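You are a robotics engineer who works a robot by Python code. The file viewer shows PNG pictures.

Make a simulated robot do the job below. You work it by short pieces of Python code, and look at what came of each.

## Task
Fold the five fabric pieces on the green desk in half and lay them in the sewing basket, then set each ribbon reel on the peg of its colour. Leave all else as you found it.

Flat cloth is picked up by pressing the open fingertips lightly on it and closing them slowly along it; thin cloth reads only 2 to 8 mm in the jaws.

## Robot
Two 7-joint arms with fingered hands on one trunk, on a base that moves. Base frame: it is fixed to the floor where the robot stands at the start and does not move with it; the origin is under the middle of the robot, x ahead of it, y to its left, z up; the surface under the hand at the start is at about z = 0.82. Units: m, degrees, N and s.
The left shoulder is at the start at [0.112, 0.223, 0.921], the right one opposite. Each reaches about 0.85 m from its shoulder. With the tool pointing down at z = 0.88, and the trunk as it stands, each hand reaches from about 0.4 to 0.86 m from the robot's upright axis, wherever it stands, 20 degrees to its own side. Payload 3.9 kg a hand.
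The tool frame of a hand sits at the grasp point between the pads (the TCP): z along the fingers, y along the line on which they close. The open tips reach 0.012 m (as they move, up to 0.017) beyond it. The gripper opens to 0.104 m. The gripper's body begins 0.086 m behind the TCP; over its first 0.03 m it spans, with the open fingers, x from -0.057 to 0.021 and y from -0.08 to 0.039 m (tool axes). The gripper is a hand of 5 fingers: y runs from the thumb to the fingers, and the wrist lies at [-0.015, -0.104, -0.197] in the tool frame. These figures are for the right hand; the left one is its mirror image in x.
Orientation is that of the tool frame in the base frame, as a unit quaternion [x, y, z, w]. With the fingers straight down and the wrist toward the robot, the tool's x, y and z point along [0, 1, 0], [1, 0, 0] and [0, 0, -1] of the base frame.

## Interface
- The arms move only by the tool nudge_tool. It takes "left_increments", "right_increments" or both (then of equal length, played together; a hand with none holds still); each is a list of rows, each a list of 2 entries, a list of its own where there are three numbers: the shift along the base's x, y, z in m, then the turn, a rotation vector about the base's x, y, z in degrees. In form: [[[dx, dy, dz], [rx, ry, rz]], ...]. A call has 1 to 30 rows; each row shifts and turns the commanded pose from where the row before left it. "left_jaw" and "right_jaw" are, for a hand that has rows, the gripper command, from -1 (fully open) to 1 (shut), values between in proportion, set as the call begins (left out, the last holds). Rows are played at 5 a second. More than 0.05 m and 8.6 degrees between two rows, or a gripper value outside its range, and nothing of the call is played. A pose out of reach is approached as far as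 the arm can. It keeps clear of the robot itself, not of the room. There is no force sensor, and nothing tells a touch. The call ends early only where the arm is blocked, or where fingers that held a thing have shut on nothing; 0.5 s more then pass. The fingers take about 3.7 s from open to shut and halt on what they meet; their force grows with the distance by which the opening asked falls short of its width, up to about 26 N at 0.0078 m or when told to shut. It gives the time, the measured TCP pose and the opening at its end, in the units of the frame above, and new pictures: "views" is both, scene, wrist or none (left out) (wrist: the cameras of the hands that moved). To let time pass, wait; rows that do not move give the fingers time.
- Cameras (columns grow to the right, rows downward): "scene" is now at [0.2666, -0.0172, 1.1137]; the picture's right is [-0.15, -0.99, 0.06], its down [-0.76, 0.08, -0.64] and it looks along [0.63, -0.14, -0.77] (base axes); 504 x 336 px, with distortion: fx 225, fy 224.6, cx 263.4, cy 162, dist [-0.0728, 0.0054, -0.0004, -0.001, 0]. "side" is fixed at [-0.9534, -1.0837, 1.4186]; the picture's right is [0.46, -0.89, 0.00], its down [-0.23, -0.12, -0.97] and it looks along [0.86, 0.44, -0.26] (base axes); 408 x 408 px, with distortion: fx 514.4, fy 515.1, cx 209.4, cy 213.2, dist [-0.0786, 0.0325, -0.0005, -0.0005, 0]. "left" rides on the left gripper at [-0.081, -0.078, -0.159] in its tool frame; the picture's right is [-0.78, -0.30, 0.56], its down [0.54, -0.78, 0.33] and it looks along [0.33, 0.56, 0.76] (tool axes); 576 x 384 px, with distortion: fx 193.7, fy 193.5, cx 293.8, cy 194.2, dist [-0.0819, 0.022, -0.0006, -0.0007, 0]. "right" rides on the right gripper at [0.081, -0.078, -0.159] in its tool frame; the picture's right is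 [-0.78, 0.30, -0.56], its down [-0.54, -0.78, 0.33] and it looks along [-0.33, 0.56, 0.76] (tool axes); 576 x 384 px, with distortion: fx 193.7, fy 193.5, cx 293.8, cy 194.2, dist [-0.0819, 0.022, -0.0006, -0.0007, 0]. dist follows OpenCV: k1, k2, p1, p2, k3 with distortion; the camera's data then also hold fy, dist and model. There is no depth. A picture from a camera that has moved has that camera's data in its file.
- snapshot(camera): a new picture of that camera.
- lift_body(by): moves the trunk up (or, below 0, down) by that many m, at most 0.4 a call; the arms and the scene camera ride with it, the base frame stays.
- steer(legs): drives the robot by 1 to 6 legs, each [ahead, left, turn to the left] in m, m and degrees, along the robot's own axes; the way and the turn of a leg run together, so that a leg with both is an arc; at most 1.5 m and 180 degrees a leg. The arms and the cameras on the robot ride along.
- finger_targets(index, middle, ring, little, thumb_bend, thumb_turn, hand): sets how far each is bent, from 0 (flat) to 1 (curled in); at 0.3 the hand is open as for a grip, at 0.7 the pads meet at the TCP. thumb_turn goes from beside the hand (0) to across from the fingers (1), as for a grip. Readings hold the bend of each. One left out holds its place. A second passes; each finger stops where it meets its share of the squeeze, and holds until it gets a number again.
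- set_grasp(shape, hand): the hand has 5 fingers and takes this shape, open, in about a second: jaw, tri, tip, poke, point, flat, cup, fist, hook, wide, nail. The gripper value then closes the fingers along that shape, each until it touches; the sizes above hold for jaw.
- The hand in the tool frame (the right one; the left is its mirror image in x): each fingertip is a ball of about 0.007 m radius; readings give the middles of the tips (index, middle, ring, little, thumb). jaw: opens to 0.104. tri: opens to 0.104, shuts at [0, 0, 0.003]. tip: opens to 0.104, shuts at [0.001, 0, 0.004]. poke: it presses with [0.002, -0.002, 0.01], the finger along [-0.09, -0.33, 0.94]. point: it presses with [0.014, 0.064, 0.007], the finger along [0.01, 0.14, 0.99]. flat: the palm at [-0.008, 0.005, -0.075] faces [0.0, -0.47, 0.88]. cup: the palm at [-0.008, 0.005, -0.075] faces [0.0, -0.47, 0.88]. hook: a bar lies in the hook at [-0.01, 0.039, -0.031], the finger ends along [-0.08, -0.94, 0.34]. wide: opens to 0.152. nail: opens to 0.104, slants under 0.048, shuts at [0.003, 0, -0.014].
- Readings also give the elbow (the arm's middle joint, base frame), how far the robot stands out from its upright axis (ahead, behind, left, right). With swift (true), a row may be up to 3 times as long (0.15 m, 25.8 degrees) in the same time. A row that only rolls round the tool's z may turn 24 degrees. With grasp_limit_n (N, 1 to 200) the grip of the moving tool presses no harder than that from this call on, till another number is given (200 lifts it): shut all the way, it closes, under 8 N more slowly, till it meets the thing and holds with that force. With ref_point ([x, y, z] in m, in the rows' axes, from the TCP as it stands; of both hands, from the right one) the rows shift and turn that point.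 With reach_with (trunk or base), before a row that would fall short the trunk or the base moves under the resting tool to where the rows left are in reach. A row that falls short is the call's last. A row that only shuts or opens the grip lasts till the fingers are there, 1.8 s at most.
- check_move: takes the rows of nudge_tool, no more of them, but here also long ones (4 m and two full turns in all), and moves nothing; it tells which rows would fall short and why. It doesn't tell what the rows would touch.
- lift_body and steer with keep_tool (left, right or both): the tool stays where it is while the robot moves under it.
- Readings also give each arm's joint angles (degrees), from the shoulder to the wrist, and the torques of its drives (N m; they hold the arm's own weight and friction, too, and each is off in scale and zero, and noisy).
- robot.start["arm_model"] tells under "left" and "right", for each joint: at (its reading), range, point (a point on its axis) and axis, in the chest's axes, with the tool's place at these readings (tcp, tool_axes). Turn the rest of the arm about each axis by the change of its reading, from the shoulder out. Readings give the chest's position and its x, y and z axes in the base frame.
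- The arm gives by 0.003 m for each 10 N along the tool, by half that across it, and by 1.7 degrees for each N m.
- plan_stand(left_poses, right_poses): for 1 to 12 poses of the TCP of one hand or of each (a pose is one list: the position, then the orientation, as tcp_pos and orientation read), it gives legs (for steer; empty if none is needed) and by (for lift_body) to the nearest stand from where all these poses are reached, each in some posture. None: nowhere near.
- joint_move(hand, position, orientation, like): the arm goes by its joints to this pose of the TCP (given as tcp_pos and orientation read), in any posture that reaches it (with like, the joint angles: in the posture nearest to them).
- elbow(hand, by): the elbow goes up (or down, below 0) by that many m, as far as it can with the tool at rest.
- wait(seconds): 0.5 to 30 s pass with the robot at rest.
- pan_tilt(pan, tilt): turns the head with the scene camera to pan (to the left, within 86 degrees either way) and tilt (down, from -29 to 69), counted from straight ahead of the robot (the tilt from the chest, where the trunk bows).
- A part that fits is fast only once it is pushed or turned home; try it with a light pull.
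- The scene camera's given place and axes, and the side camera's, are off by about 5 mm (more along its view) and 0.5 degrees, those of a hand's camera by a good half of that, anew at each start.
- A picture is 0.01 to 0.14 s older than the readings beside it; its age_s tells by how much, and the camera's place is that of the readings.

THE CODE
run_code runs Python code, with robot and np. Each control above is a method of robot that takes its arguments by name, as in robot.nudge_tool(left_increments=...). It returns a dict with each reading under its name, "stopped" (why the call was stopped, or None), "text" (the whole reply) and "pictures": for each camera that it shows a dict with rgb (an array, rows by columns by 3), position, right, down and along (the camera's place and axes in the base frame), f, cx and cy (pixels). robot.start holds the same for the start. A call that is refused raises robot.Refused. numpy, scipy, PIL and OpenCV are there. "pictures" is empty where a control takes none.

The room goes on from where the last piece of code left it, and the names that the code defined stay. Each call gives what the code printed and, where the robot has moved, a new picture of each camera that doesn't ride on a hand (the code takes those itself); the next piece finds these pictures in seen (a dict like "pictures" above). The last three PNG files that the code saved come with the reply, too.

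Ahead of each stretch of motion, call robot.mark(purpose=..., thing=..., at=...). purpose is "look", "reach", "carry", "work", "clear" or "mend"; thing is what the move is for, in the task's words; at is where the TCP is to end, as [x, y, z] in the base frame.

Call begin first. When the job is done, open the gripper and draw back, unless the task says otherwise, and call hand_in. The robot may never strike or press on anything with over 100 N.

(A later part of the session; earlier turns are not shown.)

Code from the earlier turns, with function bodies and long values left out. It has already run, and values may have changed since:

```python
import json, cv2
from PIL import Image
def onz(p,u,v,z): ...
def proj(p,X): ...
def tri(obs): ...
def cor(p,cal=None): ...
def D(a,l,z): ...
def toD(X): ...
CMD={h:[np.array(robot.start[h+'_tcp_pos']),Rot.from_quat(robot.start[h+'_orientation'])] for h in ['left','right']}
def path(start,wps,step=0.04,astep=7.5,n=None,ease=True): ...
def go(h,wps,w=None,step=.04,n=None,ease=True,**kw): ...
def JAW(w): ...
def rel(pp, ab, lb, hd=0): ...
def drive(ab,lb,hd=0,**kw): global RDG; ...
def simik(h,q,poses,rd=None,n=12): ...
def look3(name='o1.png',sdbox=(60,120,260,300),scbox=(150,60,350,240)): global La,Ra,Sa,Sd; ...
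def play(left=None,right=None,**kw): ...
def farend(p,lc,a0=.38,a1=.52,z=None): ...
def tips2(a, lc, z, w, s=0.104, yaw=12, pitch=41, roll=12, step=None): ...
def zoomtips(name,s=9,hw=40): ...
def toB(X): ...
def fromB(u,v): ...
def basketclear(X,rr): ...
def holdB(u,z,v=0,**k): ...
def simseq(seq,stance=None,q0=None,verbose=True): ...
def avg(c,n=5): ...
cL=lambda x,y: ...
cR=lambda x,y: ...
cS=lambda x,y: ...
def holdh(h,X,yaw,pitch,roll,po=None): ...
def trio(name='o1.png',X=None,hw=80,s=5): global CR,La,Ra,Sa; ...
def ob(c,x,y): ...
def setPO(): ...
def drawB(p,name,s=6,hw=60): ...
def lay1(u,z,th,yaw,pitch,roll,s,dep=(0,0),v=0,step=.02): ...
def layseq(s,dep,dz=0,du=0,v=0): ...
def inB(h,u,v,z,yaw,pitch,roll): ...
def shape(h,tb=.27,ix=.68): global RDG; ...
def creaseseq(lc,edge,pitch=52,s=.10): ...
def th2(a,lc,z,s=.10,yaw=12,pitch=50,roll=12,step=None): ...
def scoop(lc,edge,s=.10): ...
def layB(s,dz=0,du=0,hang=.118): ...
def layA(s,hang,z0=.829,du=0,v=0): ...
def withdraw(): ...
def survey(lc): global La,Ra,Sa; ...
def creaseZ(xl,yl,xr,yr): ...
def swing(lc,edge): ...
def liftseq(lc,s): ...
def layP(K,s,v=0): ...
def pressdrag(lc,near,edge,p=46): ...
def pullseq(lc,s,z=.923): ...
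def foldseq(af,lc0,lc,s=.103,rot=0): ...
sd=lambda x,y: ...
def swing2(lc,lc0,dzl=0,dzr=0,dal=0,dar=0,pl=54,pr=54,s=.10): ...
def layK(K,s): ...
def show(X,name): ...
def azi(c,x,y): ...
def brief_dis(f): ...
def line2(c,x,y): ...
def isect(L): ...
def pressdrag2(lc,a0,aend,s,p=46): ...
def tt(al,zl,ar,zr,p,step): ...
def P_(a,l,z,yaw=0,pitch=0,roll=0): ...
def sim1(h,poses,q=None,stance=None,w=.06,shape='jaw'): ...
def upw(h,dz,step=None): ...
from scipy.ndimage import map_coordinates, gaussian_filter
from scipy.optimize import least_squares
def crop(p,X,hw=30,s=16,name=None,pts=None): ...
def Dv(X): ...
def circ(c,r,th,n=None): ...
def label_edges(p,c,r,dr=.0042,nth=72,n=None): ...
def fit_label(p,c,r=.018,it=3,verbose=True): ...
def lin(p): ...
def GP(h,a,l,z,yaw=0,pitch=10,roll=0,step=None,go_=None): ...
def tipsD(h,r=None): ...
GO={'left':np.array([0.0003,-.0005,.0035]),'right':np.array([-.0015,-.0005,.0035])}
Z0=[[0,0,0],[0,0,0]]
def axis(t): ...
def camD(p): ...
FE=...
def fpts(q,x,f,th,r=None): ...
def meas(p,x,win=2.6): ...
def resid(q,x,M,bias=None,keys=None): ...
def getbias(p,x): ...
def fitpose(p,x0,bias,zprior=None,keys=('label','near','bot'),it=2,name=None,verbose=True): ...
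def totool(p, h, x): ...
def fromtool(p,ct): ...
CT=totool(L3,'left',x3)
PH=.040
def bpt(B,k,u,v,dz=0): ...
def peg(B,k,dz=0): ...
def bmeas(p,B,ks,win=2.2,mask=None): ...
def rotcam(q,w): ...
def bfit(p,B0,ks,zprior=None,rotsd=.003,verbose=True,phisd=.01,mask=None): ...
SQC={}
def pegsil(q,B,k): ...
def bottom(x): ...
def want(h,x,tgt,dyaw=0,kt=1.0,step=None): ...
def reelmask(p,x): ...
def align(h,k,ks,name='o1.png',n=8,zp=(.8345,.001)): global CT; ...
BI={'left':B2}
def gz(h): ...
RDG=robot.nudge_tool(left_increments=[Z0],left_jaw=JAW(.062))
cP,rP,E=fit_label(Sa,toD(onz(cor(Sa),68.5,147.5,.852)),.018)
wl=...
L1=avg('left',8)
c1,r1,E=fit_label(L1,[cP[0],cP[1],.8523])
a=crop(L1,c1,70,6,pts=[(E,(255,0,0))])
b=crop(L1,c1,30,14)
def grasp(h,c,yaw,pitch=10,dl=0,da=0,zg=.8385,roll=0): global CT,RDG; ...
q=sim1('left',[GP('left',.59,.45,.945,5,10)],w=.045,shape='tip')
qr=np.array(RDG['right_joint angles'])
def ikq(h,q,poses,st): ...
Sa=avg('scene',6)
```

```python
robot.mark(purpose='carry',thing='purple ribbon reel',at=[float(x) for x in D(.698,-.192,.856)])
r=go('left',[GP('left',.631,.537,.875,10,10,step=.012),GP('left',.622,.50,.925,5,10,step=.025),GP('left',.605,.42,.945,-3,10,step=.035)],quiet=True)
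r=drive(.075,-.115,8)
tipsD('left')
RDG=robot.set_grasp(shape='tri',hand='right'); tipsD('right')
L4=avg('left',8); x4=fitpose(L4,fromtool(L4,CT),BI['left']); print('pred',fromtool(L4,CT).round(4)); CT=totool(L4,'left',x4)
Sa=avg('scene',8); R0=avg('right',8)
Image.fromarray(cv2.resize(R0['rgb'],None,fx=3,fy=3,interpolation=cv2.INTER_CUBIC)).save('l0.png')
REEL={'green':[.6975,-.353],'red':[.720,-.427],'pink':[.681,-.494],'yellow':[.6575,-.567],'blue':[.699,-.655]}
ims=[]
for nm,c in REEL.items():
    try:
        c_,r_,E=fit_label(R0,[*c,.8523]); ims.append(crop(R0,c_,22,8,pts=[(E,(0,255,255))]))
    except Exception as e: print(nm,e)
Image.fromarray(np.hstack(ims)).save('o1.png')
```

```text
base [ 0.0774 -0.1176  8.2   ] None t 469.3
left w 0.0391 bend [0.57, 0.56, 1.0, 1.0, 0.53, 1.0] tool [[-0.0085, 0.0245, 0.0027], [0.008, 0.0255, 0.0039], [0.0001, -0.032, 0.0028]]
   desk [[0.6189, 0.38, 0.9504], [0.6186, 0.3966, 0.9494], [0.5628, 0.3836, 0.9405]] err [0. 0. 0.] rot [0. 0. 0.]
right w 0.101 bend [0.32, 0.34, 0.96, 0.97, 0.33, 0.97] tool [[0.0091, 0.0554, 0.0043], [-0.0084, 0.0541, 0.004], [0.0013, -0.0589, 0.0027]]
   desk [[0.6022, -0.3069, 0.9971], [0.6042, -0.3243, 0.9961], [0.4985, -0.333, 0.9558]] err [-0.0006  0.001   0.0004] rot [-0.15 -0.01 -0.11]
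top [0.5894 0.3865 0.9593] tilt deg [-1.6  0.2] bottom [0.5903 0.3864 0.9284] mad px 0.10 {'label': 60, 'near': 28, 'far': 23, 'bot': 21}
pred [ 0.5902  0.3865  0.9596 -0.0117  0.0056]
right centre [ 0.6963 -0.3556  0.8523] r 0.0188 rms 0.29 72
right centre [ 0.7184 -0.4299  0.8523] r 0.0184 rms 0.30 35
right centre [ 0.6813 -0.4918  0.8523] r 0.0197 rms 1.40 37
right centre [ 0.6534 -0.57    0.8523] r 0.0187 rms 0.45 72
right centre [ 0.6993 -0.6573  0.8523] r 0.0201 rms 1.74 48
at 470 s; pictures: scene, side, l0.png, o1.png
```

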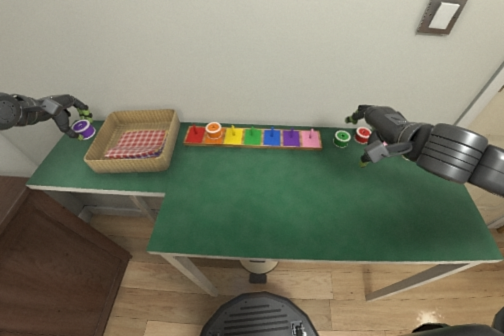

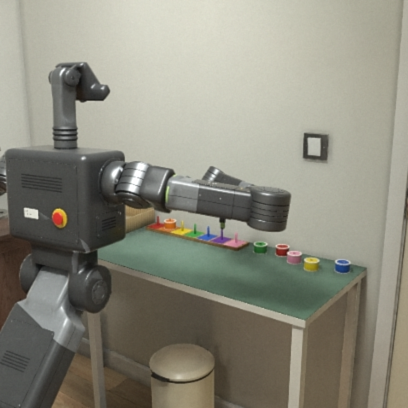

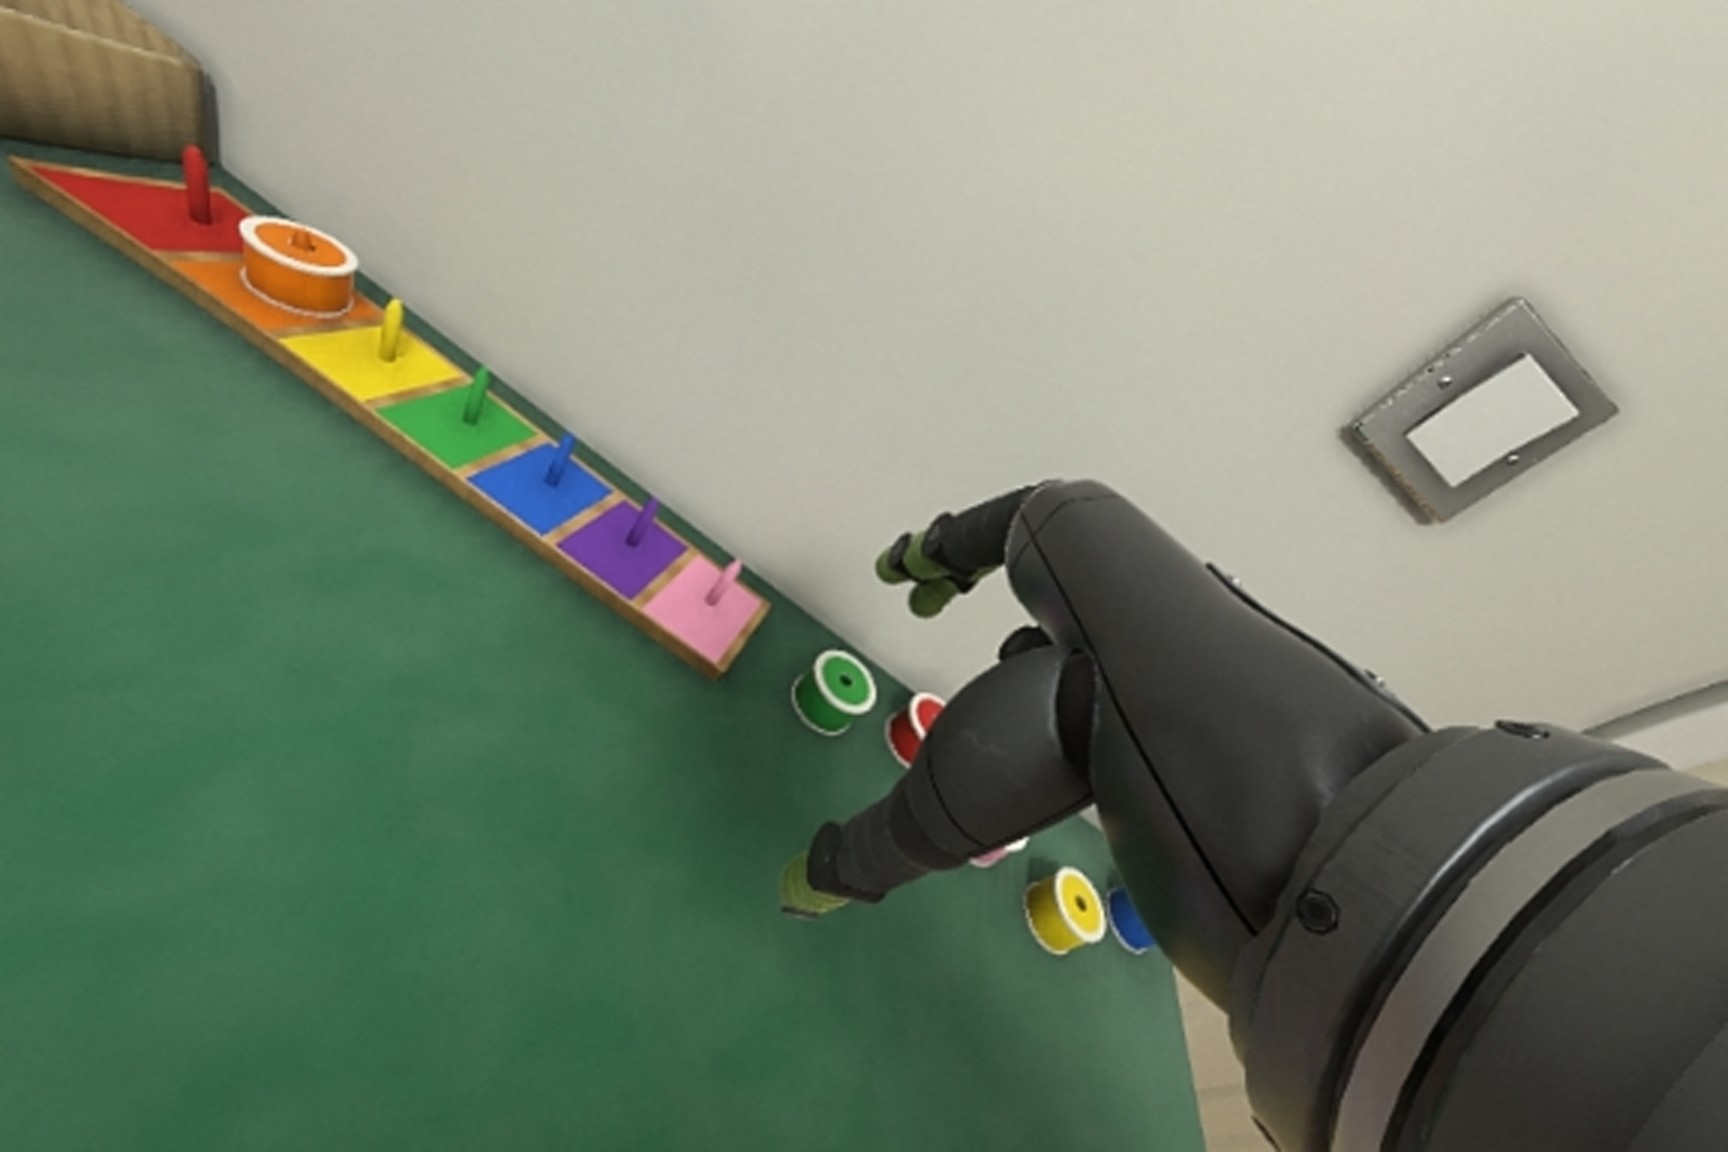

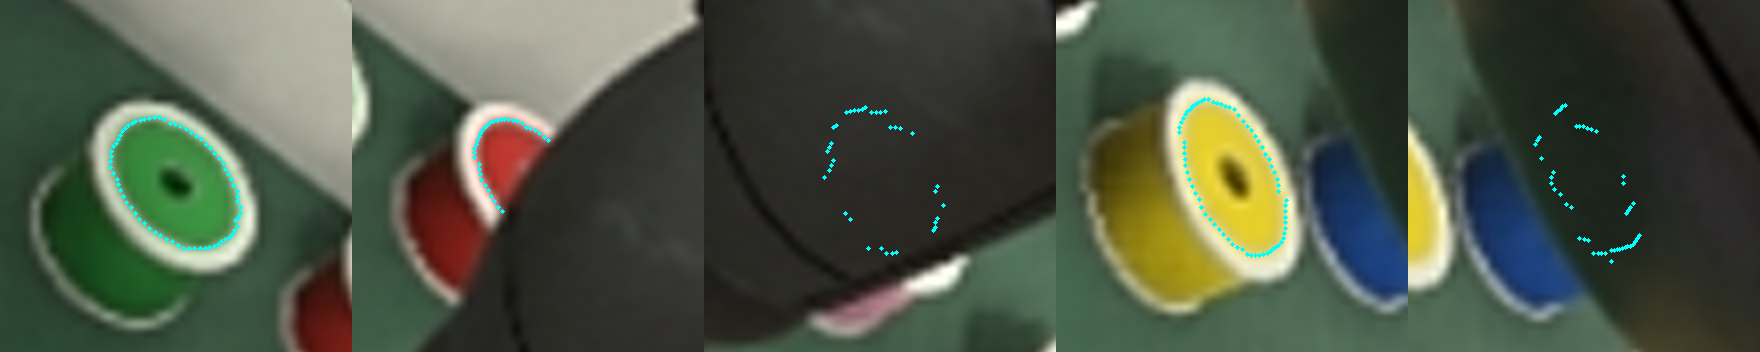

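```python
GO['right']=np.array([.0005,-.002,.0035])
def go3(wl,wr,lw=None,rw=None,step=.04,**kw):
    a=path(CMD['left'],wl,step); b=path(CMD['right'],wr,step); N=max(len(a),len(b))
    a=path(CMD['left'],wl,step,n=N); b=path(CMD['right'],wr,step,n=N)
    return play(left=a,right=b,lj=None if lw is None else JAW(lw),rj=None if rw is None else JAW(rw),**kw)
BB=np.array([.6919,-.068,.8346,np.radians(.27)])
AIM={'left':np.array([-.0008,-.0006,0])}
pg=peg(BB,5,PH); print(pg)
x4m=x4.copy(); x4m[3:5]=np.radians([-1.2,.3])
wl=[want('left',x4m,[.64,.17,.93],dyaw=-9,step=.048),want('left',x4m,pg+[-.012,.085,.043],dyaw=-20,step=.045),want('left',x4m,pg+[-.002,.015,.028],dyaw=-23,step=.022),want('left',x4m,pg+AIM['left']+[0,0,.011],dyaw=-23.5,step=.011)]
wr=[GP('right',.64,-.45,.94,4,13),GP('right',.675,-.49,.905,0,10),GP('right',.679,-.4945,.879,0,10,step=.02)]
simseq([(wl[0][:2],wr[0][:2]),(wl[1][:2],wr[0][:2]),(wl[2][:2],wr[1][:2]),(wl[3][:2],wr[2][:2])])
r=go3(wl,wr,rw=.064,quiet=True)
tipsD('left'); tipsD('right')
L5,x5,pg5,B5=align('left',5,range(3,7))
R1=avg('right',8); cK,r1,E=fit_label(R1,[.681,-.494,.8523])
a=crop(R1,cK,70,6,pts=[(E,(255,0,0))]); b=crop(R1,cK,30,14)
Image.fromarray(np.hstack([a,b])).save('o2.png')
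```

```text
[ 0.6981 -0.192   0.8746]
 l q[61, 39, -46, 96, 43, -72, 29] e0.000 el[0.27, 0.33, 1.02] lamp0.39 r q[57, 80, -57, 110, 50, -49, 45] e0.000 el[0.24, -0.64, 1.12] | hands 0.431 (23, 23) basket L 0.060(0) R 0.570(23) low 0.943 wall 0.084
 l q[69, 3, -59, 75, 31, -71, 35] e0.000 el[0.37, 0.15, 1.03] lamp0.57 r q[57, 80, -57, 110, 50, -49, 45] e0.000 el[0.24, -0.64, 1.12] | hands 0.182 (23, 23) basket L 0.260(14) R 0.570(23) low 0.938 wall 0.037
 l q[71, -7, -61, 61, 29, -66, 34] e0.000 el[0.38, 0.09, 1.04] lamp0.63 r q[57, 75, -59, 97, 53, -47, 39] e0.000 el[0.26, -0.63, 1.1] | hands 0.145 (23, 23) basket L 0.316(22) R 0.589(23) low 0.909 wall 0.025
 l q[70, -10, -62, 58, 28, -63, 35] e0.000 el[0.37, 0.08, 1.03] lamp0.65 r q[55, 73, -60, 94, 51, -44, 40] e0.000 el[0.27, -0.63, 1.09] | hands 0.136 (23, 23) basket L 0.318(22) R 0.586(23) low 0.883 wall 0.024
left w 0.0401 bend [0.57, 0.56, 1.0, 1.0, 0.55, 1.0] tool [[-0.0085, 0.0245, 0.0027], [0.0088, 0.0248, 0.0028], [0.0001, -0.032, 0.0028]]
   desk [[0.7218, -0.2094, 0.9061], [0.7274, -0.193, 0.9061], [0.6714, -0.184, 0.8973]] err [-0.0004  0.0005 -0.001 ] rot [-0.14 -0.01  0.45]
right w 0.0639 bend [0.46, 0.46, 0.95, 0.96, 0.45, 0.99] tool [[0.0092, 0.0394, 0.0041], [-0.0087, 0.0392, 0.0034], [0.0008, -0.04, 0.0025]]
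   desk [[0.7198, -0.4853, 0.8855], [0.7196, -0.5032, 0.8861], [0.6414, -0.494, 0.8731]] err [-0.      0.0003 -0.0002] rot [ 0.23 -0.16  0.26]
top [ 0.6974 -0.1927  0.9166] tilt deg [ 0.2 -0. ] bottom [ 0.6973 -0.1927  0.8856] mad px 0.11 {'label': 60, 'near': 27, 'far': 23, 'bot': 21}
left board [ 0.6914 -0.0674  0.8348] phi 0.27 size [ 0.05 -0.17] rot [-0.04  0.01 -0.  ] mad 0.07 [ 0  0  0 46 31 35 45]
peg top [ 0.6976 -0.1912  0.8749] reel bottom [ 0.6973 -0.1927  0.8856] peg - reel mm [  0.3   1.5 -10.7]
right centre [ 0.679  -0.4972  0.8523] r 0.0188 rms 1.00 72
at 475 s; pictures: scene, side, o1.png, o2.png
```

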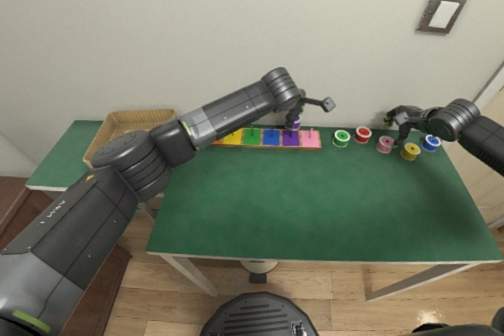

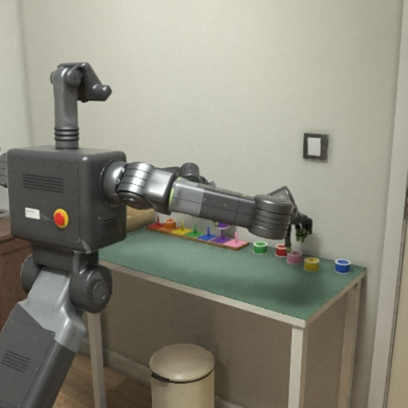

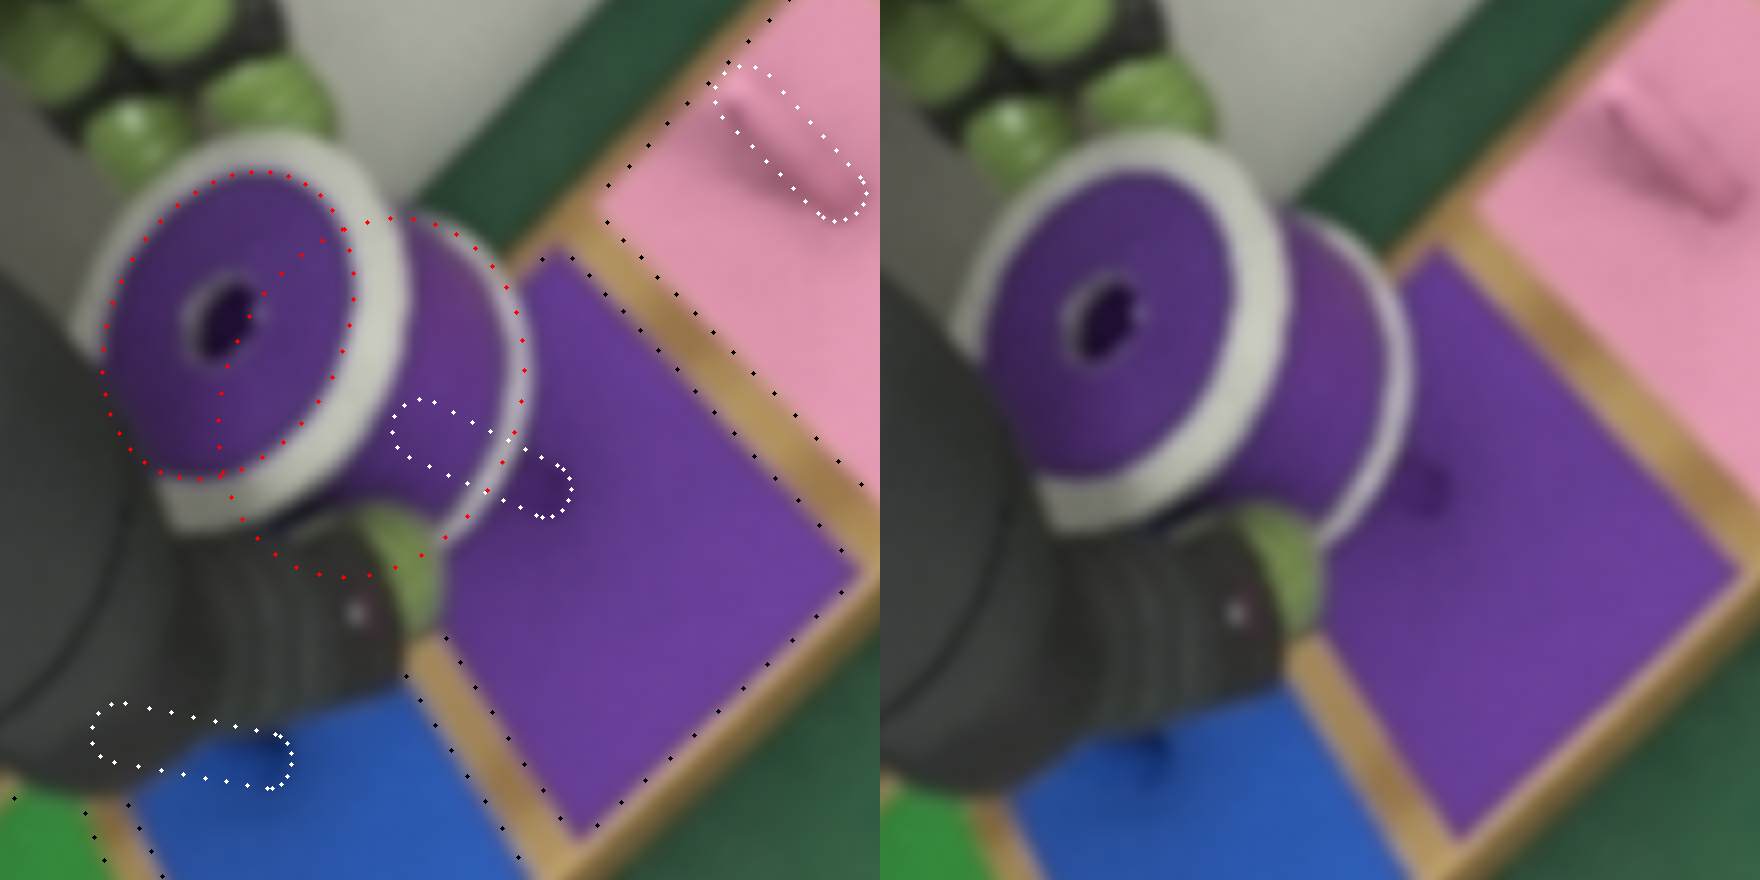

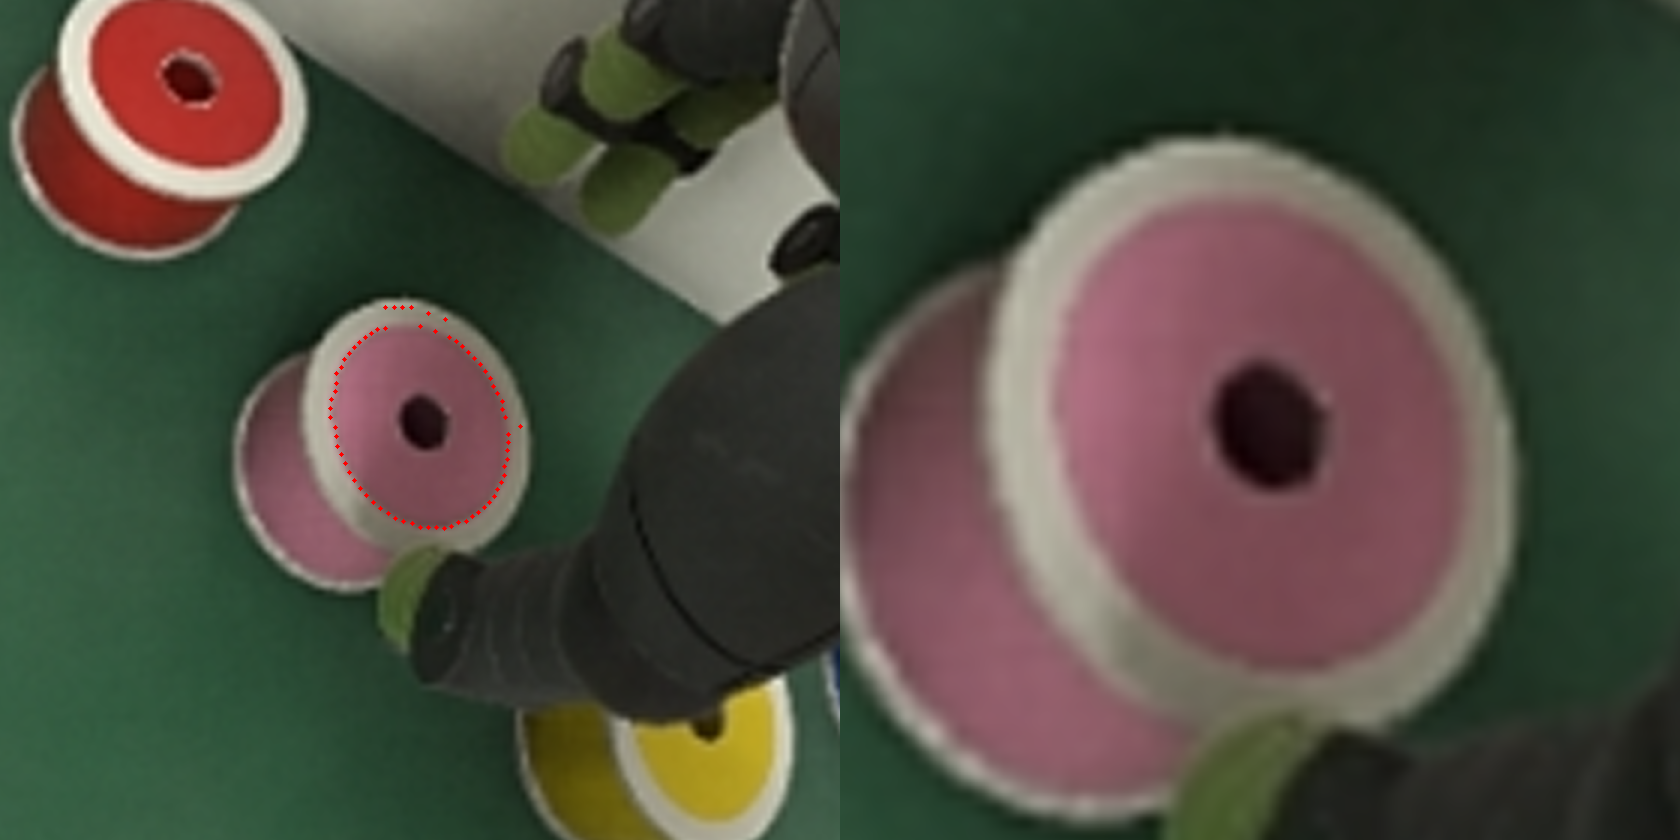

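```python
def insert(h,k,ks,x,pg,zseat=.8538,wopen=.062,thing=''):
    global RDG,CT
    w1=want(h,x,pg+AIM[h]+[0,0,.003],kt=.5,step=.005); w2=(w1[0]+[0,0,-.015],w1[1],.004)
    r=go(h,[w1,w2],quiet=True)
    p=avg(h,4); pred=fromtool(p,CT)
    p,x6,pg6,_=align(h,k,ks,name='o2.png',n=6)
    d=bottom(x6)-bottom(pred); print('shift in the fingers mm',(d*1e3).round(1))
    if abs(d[2])>.003 or np.hypot(*d[:2])>.003 or np.abs(np.degrees(x6[3:5])).max()>4.5:
        print('!! not sliding freely'); return False
    dz=zseat-gz(h)[2]; s=np.clip(d[:2],-.001,.001)*(np.hypot(*d[:2])>.0007)
    r=go(h,[(CMD[h][0]+D(s[0],s[1],-.006),CMD[h][1],.006),(CMD[h][0]+D(s[0],s[1],dz),CMD[h][1],.006)],quiet=True)
    p,x7,pg7,_=align(h,k,ks,name='o2.png',n=4)
    if bottom(x7)[2]>.8425: print('!! not down'); return False
    robot.mark(purpose='clear',thing=thing,at=[float(v) for v in CMD[h][0]+[0,0,.06]])
    RDG=robot.nudge_tool(**{h+'_increments':[Z0],h+'_jaw':JAW(wopen)}); print(RDG['stopped'],RDG['time_s'],RDG[h+'_width'])
    align(h,k,ks,n=6)
    return True
ok=insert('left',5,range(3,7),x5,pg5,thing='purple ribbon reel'); print(ok)
```

```text
top [ 0.6966 -0.1917  0.8943] tilt deg [0.6 0.8] bottom [ 0.6963 -0.1922  0.8633] mad px 0.09 {'label': 59, 'near': 28, 'far': 22, 'bot': 21}
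left board [ 0.6915 -0.0678  0.8347] phi 0.31 size [ 0.06 -0.13] rot [-0.01 -0.   -0.01] mad 0.06 [ 0  0  0 48 26 32 40]
peg top [ 0.6978 -0.1917  0.8747] reel bottom [ 0.6963 -0.1922  0.8633] peg - reel mm [ 1.4  0.4 11.5]
shift in the fingers mm [-0.4 -0.4  0.2]
top [ 0.6967 -0.1917  0.868 ] tilt deg [0.1 0.3] bottom [ 0.6967 -0.1919  0.837 ] mad px 0.10 {'label': 59, 'near': 28, 'far': 23, 'bot': 21}
left board [ 0.6915 -0.0679  0.8348] phi 0.28 size [ 0.09 -0.12] rot [-0.03  0.   -0.  ] mad 0.07 [ 0  0  0 50 25 25 40]
peg top [ 0.6977 -0.1918  0.8748] reel bottom [ 0.6967 -0.1919  0.837 ] peg - reel mm [ 1.   0.2 37.8]
None 480.2 0.0615
top [ 0.6972 -0.192   0.8664] tilt deg [-0.1 -0.1] bottom [ 0.6973 -0.1919  0.8354] mad px 0.09 {'label': 62, 'near': 28, 'far': 24, 'bot': 27}
left board [ 0.6914 -0.0678  0.8351] phi 0.29 size [ 0.08 -0.11] rot [-0.    0.   -0.01] mad 0.06 [ 0  0  0 50 24 19 39]
peg top [ 0.6976 -0.1918  0.8751] reel bottom [ 0.6973 -0.1919  0.8354] peg - reel mm [ 0.4  0.2 39.7]
True
at 480 s; pictures: scene, side, o2.png, o1.png
```

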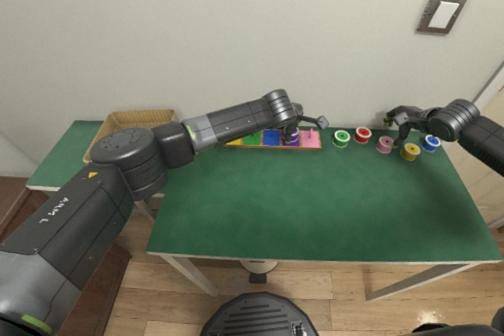

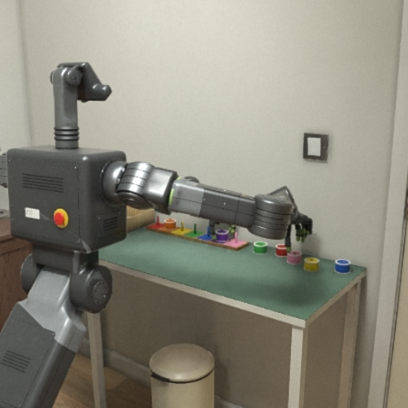

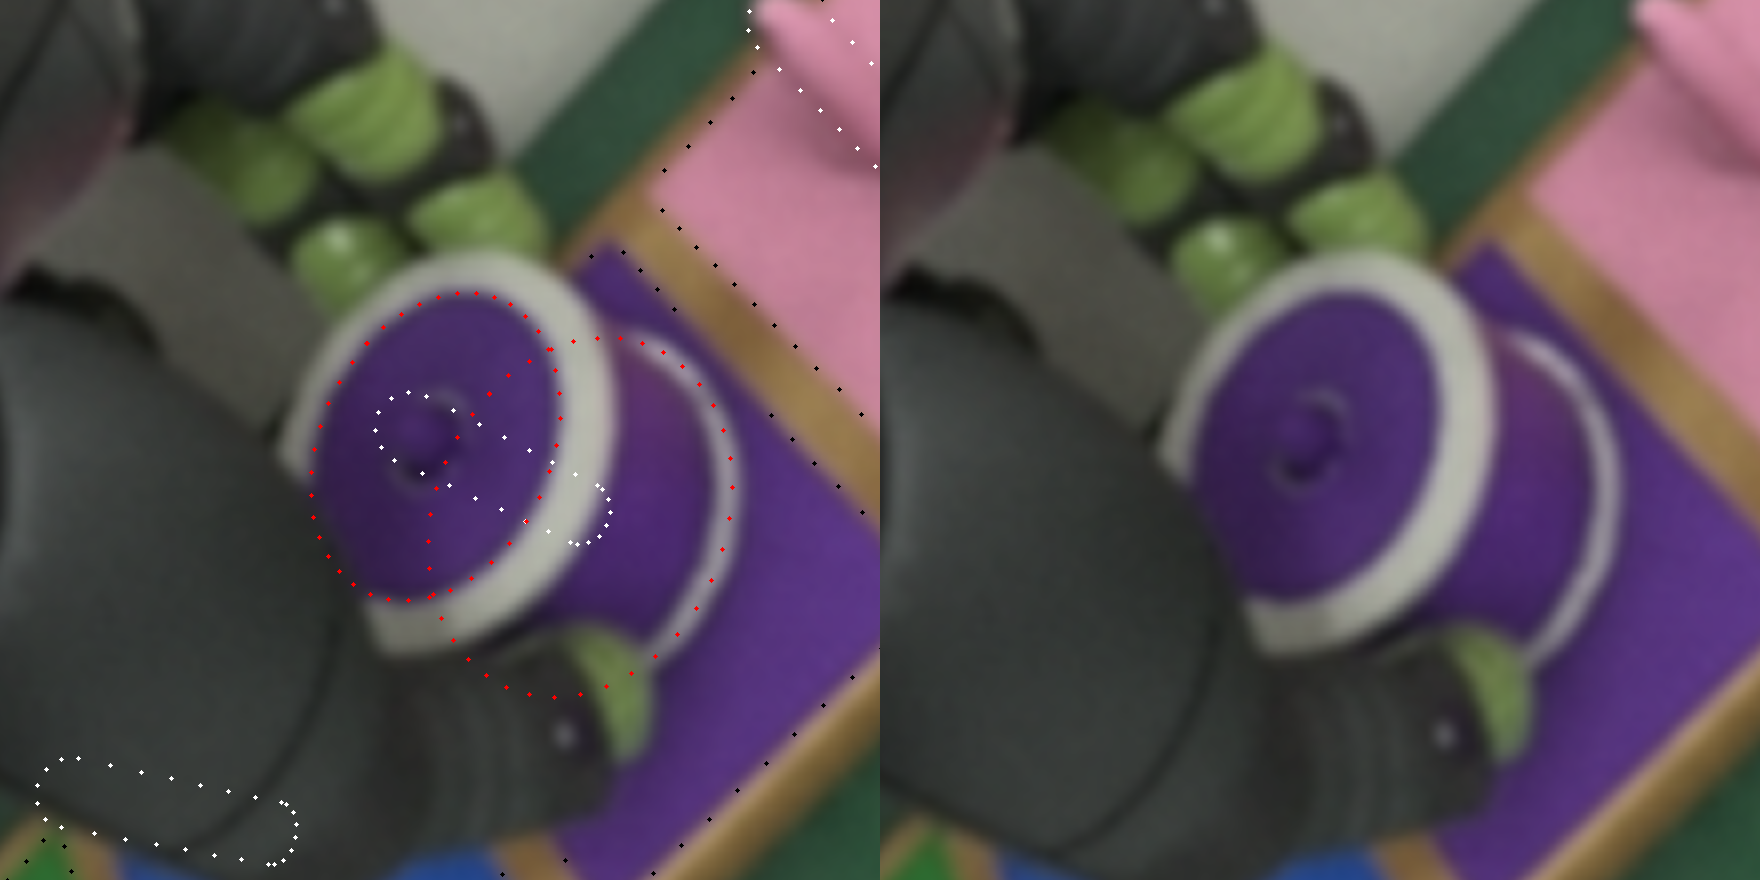

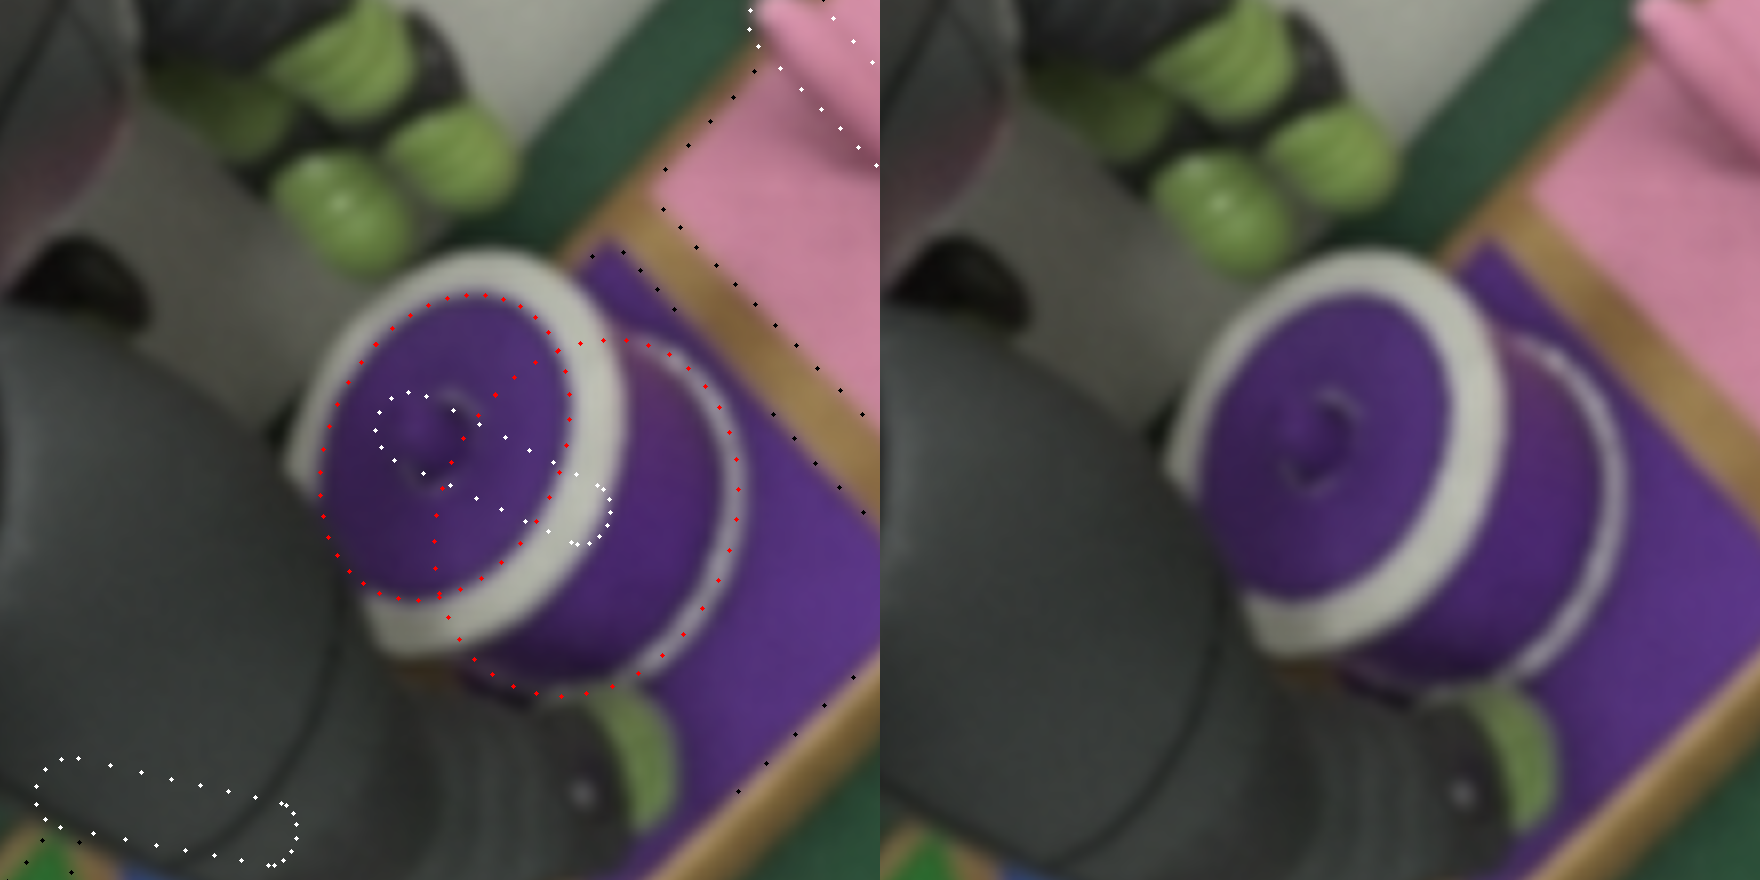

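```python
wl=[(CMD['left'][0]+D(-.001,0,.036),CMD['left'][1],.014),GP('left',.665,-.13,.935,-14,11,step=.035),GP('left',.58,.15,.97,-3,14,step=.048),GP('left',.49,.40,.98,8,18,step=.045)]
sim1('left',[w[:2] for w in wl])
r=go('left',wl,quiet=True)
CH=[None]
def chan(p):
    I=p['rgb'].astype(float)/255
    if CH[0] is None: return I.min(2)
    i,j,k=CH[0]; return I[...,i]-k*I[...,j]
def setch(p,c):
    P=proj(cor(p),Dv(circ(c,.012,np.linspace(0,6.28,24)))); col=np.median([p['rgb'][int(round(v)),int(round(u))] for u,v in P],0).astype(float)
    i,j=int(col.argmin()),int(col.argmax()); CH[0]=(i,j,col[i]/col[j]); return col
def label_edges(p,c,r,dr=.0036,nth=72,n=None):
    q=cor(p); I=chan(p); th=np.linspace(0,2*np.pi,nth,endpoint=False); rs=np.linspace(r-dr,r+dr,41); E=[];T=[];Wt=[]
    for t in th:
        P=proj(q,Dv(np.array([circ(c,x,np.array([t]),n)[0] for x in rs])))
        v=map_coordinates(I,[P[:,1],P[:,0]],order=3,mode='nearest'); g=gaussian_filter(np.gradient(v),2.5,mode='nearest'); k=np.argmax(g[2:-2])+2
        if g[k]<=0 or k in (2,38): continue
        d=(g[k-1]-g[k+1])/(2*(g[k-1]-2*g[k]+g[k+1])+1e-12)
        E.append(P[k]+(P[k+1]-P[k-1])/2*np.clip(d,-1,1)); T.append(t); Wt.append(v[k:].max()-v[:k+1].min())
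    return np.array(E),np.array(T),np.array(Wt)
def meas(p,x,win=2.6):
    q=cor(p); I=chan(p); C=camD(p); t0=np.arctan2(C[1]-x[1],C[0]-x[0]); out={}
    for k,f in FE.items():
        ang=np.arange(f['rng'][0],f['rng'][1],5.); th=t0+np.radians(ang)
        P=fpts(q,x,f,th); T=fpts(q,x,f,th+.01)-P; N=np.c_[T[:,1],-T[:,0]]; N/=np.linalg.norm(N,axis=1)[:,None]
        N*=np.sign(((fpts(q,x,f,th,f['r']*1.05)-P)*N).sum(1))[:,None]
        s=np.linspace(-win,win,53); E=np.full_like(P,np.nan); W=np.zeros(len(P))
        for i in range(len(P)):
            L=P[i]+s[:,None]*N[i]; v=map_coordinates(I,[L[:,1],L[:,0]],order=3,mode='nearest')
            g={'up':np.gradient(v),'down':-np.gradient(v),'ridge':-np.gradient(np.gradient(gaussian_filter(v,5,mode='nearest')))*10}[f['kind']]
            g=gaussian_filter(g,3,mode='nearest'); j=np.argmax(g[4:-4])+4
            if j in (4,48) or g[j]<=0: continue
            d=(g[j-1]-g[j+1])/(2*(g[j-1]-2*g[j]+g[j+1])-1e-12)
            E[i]=P[i]+(s[j]+d*(s[1]-s[0]))*N[i]; W[i]=g[j]
        good=np.isfinite(E[:,0])&(W>.4*np.percentile(W,75))
        out[k]=dict(th=th,ang=ang,E=E,N=N,good=good,W=W)
    return out
for k in range(7):
    u,v=proj(cor(R0),D(*bpt(BB,k,-.027,0))); cc=R0['rgb'][int(round(v)),int(round(u))].astype(float); print(k,(cc/cc.sum()).round(2),SQC[k].round(2))
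BR,wR,E=bfit(R0,BB,range(7),rotsd=.0015,phisd=.003)
R1=avg('right',8)
for nm,c in (('pink',[.679,-.4972]),('red',[.7184,-.4299]),('green',[.6963,-.3556])):
    print(nm,setch(R1,[*c,.8523]))
    ca,ra,E=fit_label(R1,[*c,.8523])
    if nm=='green':
        cb,rb,_=fit_label(R0,[*c,.8523]); X,e=tri([(cor(R0),*proj(cor(R0),D(*cb))),(cor(R1),*proj(cor(R1),D(*ca)))]); print(' stereo',toD(X),e)
    REEL[nm]=ca[:2].tolist()
print('wall',[toD(onz(cor(R1),*proj(cor(R1),D(*cK))+(np.array(px)-420)/6,.819)).round(4).tolist() for px in ((350,76),(600,245),(700,312))])
```

```text
l [ 0.7   -0.193  0.894] q [81, -5, -86, 59, 44, -54, 49] e0.000 el [0.39, 0.1, 1.09] lamp 0.63 wall 0.006 bask 0.311
l [ 0.666 -0.131  0.939] q [84, 9, -85, 82, 41, -64, 59] e0.000 el [0.38, 0.18, 1.1] lamp 0.55 wall 0.044 bask 0.285
l [0.581 0.15  0.974] q [83, 57, -80, 116, 45, -61, 57] e0.000 el [0.22, 0.39, 1.12] lamp 0.35 wall 0.137 bask 0.080
l [0.491 0.4   0.984] q [81, 93, -81, 112, 63, -37, 33] e0.000 el [0.03, 0.43, 1.16] lamp 0.41 wall 0.230 bask 0.105
0 [0.67 0.18 0.15] [0.66 0.18 0.16]
1 [0.6  0.32 0.08] [0.59 0.32 0.09]
2 [0.49 0.44 0.07] [0.48 0.44 0.08]
3 [0.22 0.54 0.24] [0.22 0.54 0.24]
4 [0.15 0.29 0.56] [0.15 0.29 0.56]
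5 [0.34 0.2  0.47] [0.34 0.2  0.47]
6 [0.42 0.27 0.31] [0.42 0.27 0.31]
right board [ 0.6934 -0.0686  0.8348] phi 0.26 size [2.73 0.01] rot [-0.06  0.01  0.  ] mad 0.11 [35 28 48 45 41 45 50]
pink [132.5  82.5  90.5]
right centre [ 0.6789 -0.4972  0.8523] r 0.0188 rms 0.13 72
red [178.  51.  44.]
right centre [ 0.7176 -0.4314  0.8523] r 0.0186 rms 0.10 72
green [ 70. 169.  77.]
right centre [ 0.6958 -0.3571  0.8523] r 0.0187 rms 0.10 72
right centre [ 0.6963 -0.3556  0.8523] r 0.0187 rms 0.25 72
 stereo [ 0.6975 -0.3563  0.8507] [0.0005, 0.0005]
wall [[0.7724, -0.468, 0.819], [0.7713, -0.5494, 0.819], [0.7709, -0.5865, 0.819]]
at 485 s; pictures: scene, side
```

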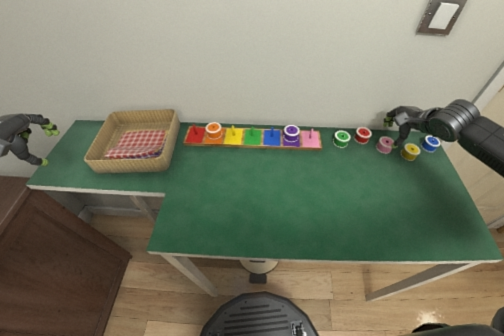

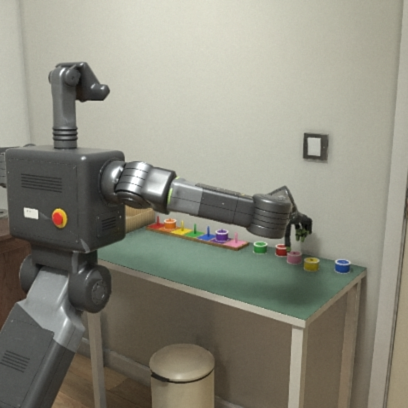

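```python
ZR=.8513
def bfit(p,B0,ks,zprior=None,rotsd=.003,verbose=True,phisd=.01,mask=None):
    q=cor(p); B=np.array(B0,float)
    for it in range(3):
        M=bmeas(p,B,ks,win=2.2 if it==0 else 1.6,mask=mask); K=np.array([m[0] for m in M]); U=np.array([m[1:5] for m in M]); E=np.array([m[5] for m in M]); N=np.array([m[6] for m in M])
        def f(y):
            eu=.0001+np.array([y[7+k] for k in K]); ev=-.0001+np.array([y[7+k] for k in K])
            X=bpt(y[:4],K,U[:,0]+U[:,2]*eu,U[:,1]+U[:,3]*ev)
            r_=((E-proj(rotcam(q,y[4:7]),Dv(X)))*N).sum(1)
            r_=np.sign(r_)*.2*np.sqrt(np.log1p((r_/.2)**2))
            ex=[*(y[4:7]/rotsd*.3),(y[3]-B0[3])/phisd*.3,*(y[7:]/.0003*.3)]
            if zprior: ex.append((y[2]-zprior[0])/zprior[1]*.3)
            return np.r_[r_,ex]
        s=least_squares(f,np.r_[B,np.zeros(10)],x_scale=[1e-3]*3+[.01]+[.003]*3+[3e-4]*7); B=s.x[:4]
    if verbose: print(p['cam'],'board',B[:3].round(4),'phi %.2f'%np.degrees(B[3]),'rot',np.degrees(toD(s.x[4:7])).round(2),'mad %.2f'%np.median(np.abs(s.fun)),np.bincount(K,minlength=7))
    return B,s.x[4:7],E
bfit(R0,BB,range(7),rotsd=.0015,phisd=.003); bfit(L5,BB,range(3,7),rotsd=.0015,phisd=.003)
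FE['label']['r']=.0187; FE['near']['r']=.0243; FE['bot']['r']=.0230
setch(R1,[.679,-.497,ZR]); cK,_,_=fit_label(R1,[.679,-.497,ZR])
robot.mark(purpose='reach',thing='pink ribbon reel',at=[float(x) for x in D(cK[0],cK[1],.842)])
P2,P3,x2,x3=grasp('right',cK,0,dl=-.0003)
```

```text
right board [ 0.6899 -0.0685  0.8349] phi 0.20 rot [-0.05  0.01  0.02] mad 0.10 [35 30 40 40 38 39 43]
left board [ 0.6915 -0.0672  0.835 ] phi 0.28 rot [ 0.01 -0.01 -0.  ] mad 0.06 [ 0  0  0 45 28 36 41]
right centre [ 0.6795 -0.4977  0.8513] r 0.0189 rms 0.13 72
right w 0.0639 bend [0.46, 0.46, 0.95, 0.96, 0.45, 0.99] tool [[0.0092, 0.0394, 0.0041], [-0.0087, 0.0392, 0.0034], [0.0008, -0.04, 0.0025]]
   desk [[0.72, -0.4885, 0.846], [0.7198, -0.5064, 0.8466], [0.6416, -0.4972, 0.8334]] err [-0.0003  0.0006  0.0007] rot [ 0.15 -0.24  0.25]
right centre [ 0.6793 -0.4977  0.8513] r 0.0189 rms 0.11 72
{'label': 0.17, 'near': -0.29, 'far': -0.21, 'bot': 0.28}
None 489.2
right w 0.0398 bend [0.55, 0.57, 0.99, 1.0, 0.55, 1.0] tool [[0.0078, 0.0256, 0.0039], [-0.0094, 0.0248, 0.0029], [-0.0005, -0.0309, 0.0031]]
   desk [[0.7065, -0.49, 0.8434], [0.7056, -0.5072, 0.8442], [0.6508, -0.4985, 0.8342]] err [-0.0002  0.0006  0.0004] rot [ 0.15 -0.24  0.25]
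top [ 0.6801 -0.4975  0.8514] tilt deg [-1.   0.3] bottom [ 0.6806 -0.4976  0.8204] mad px 0.12 {'label': 72, 'near': 27, 'far': 21, 'bot': 22}
at 489 s; pictures: scene, side, o1.png
```

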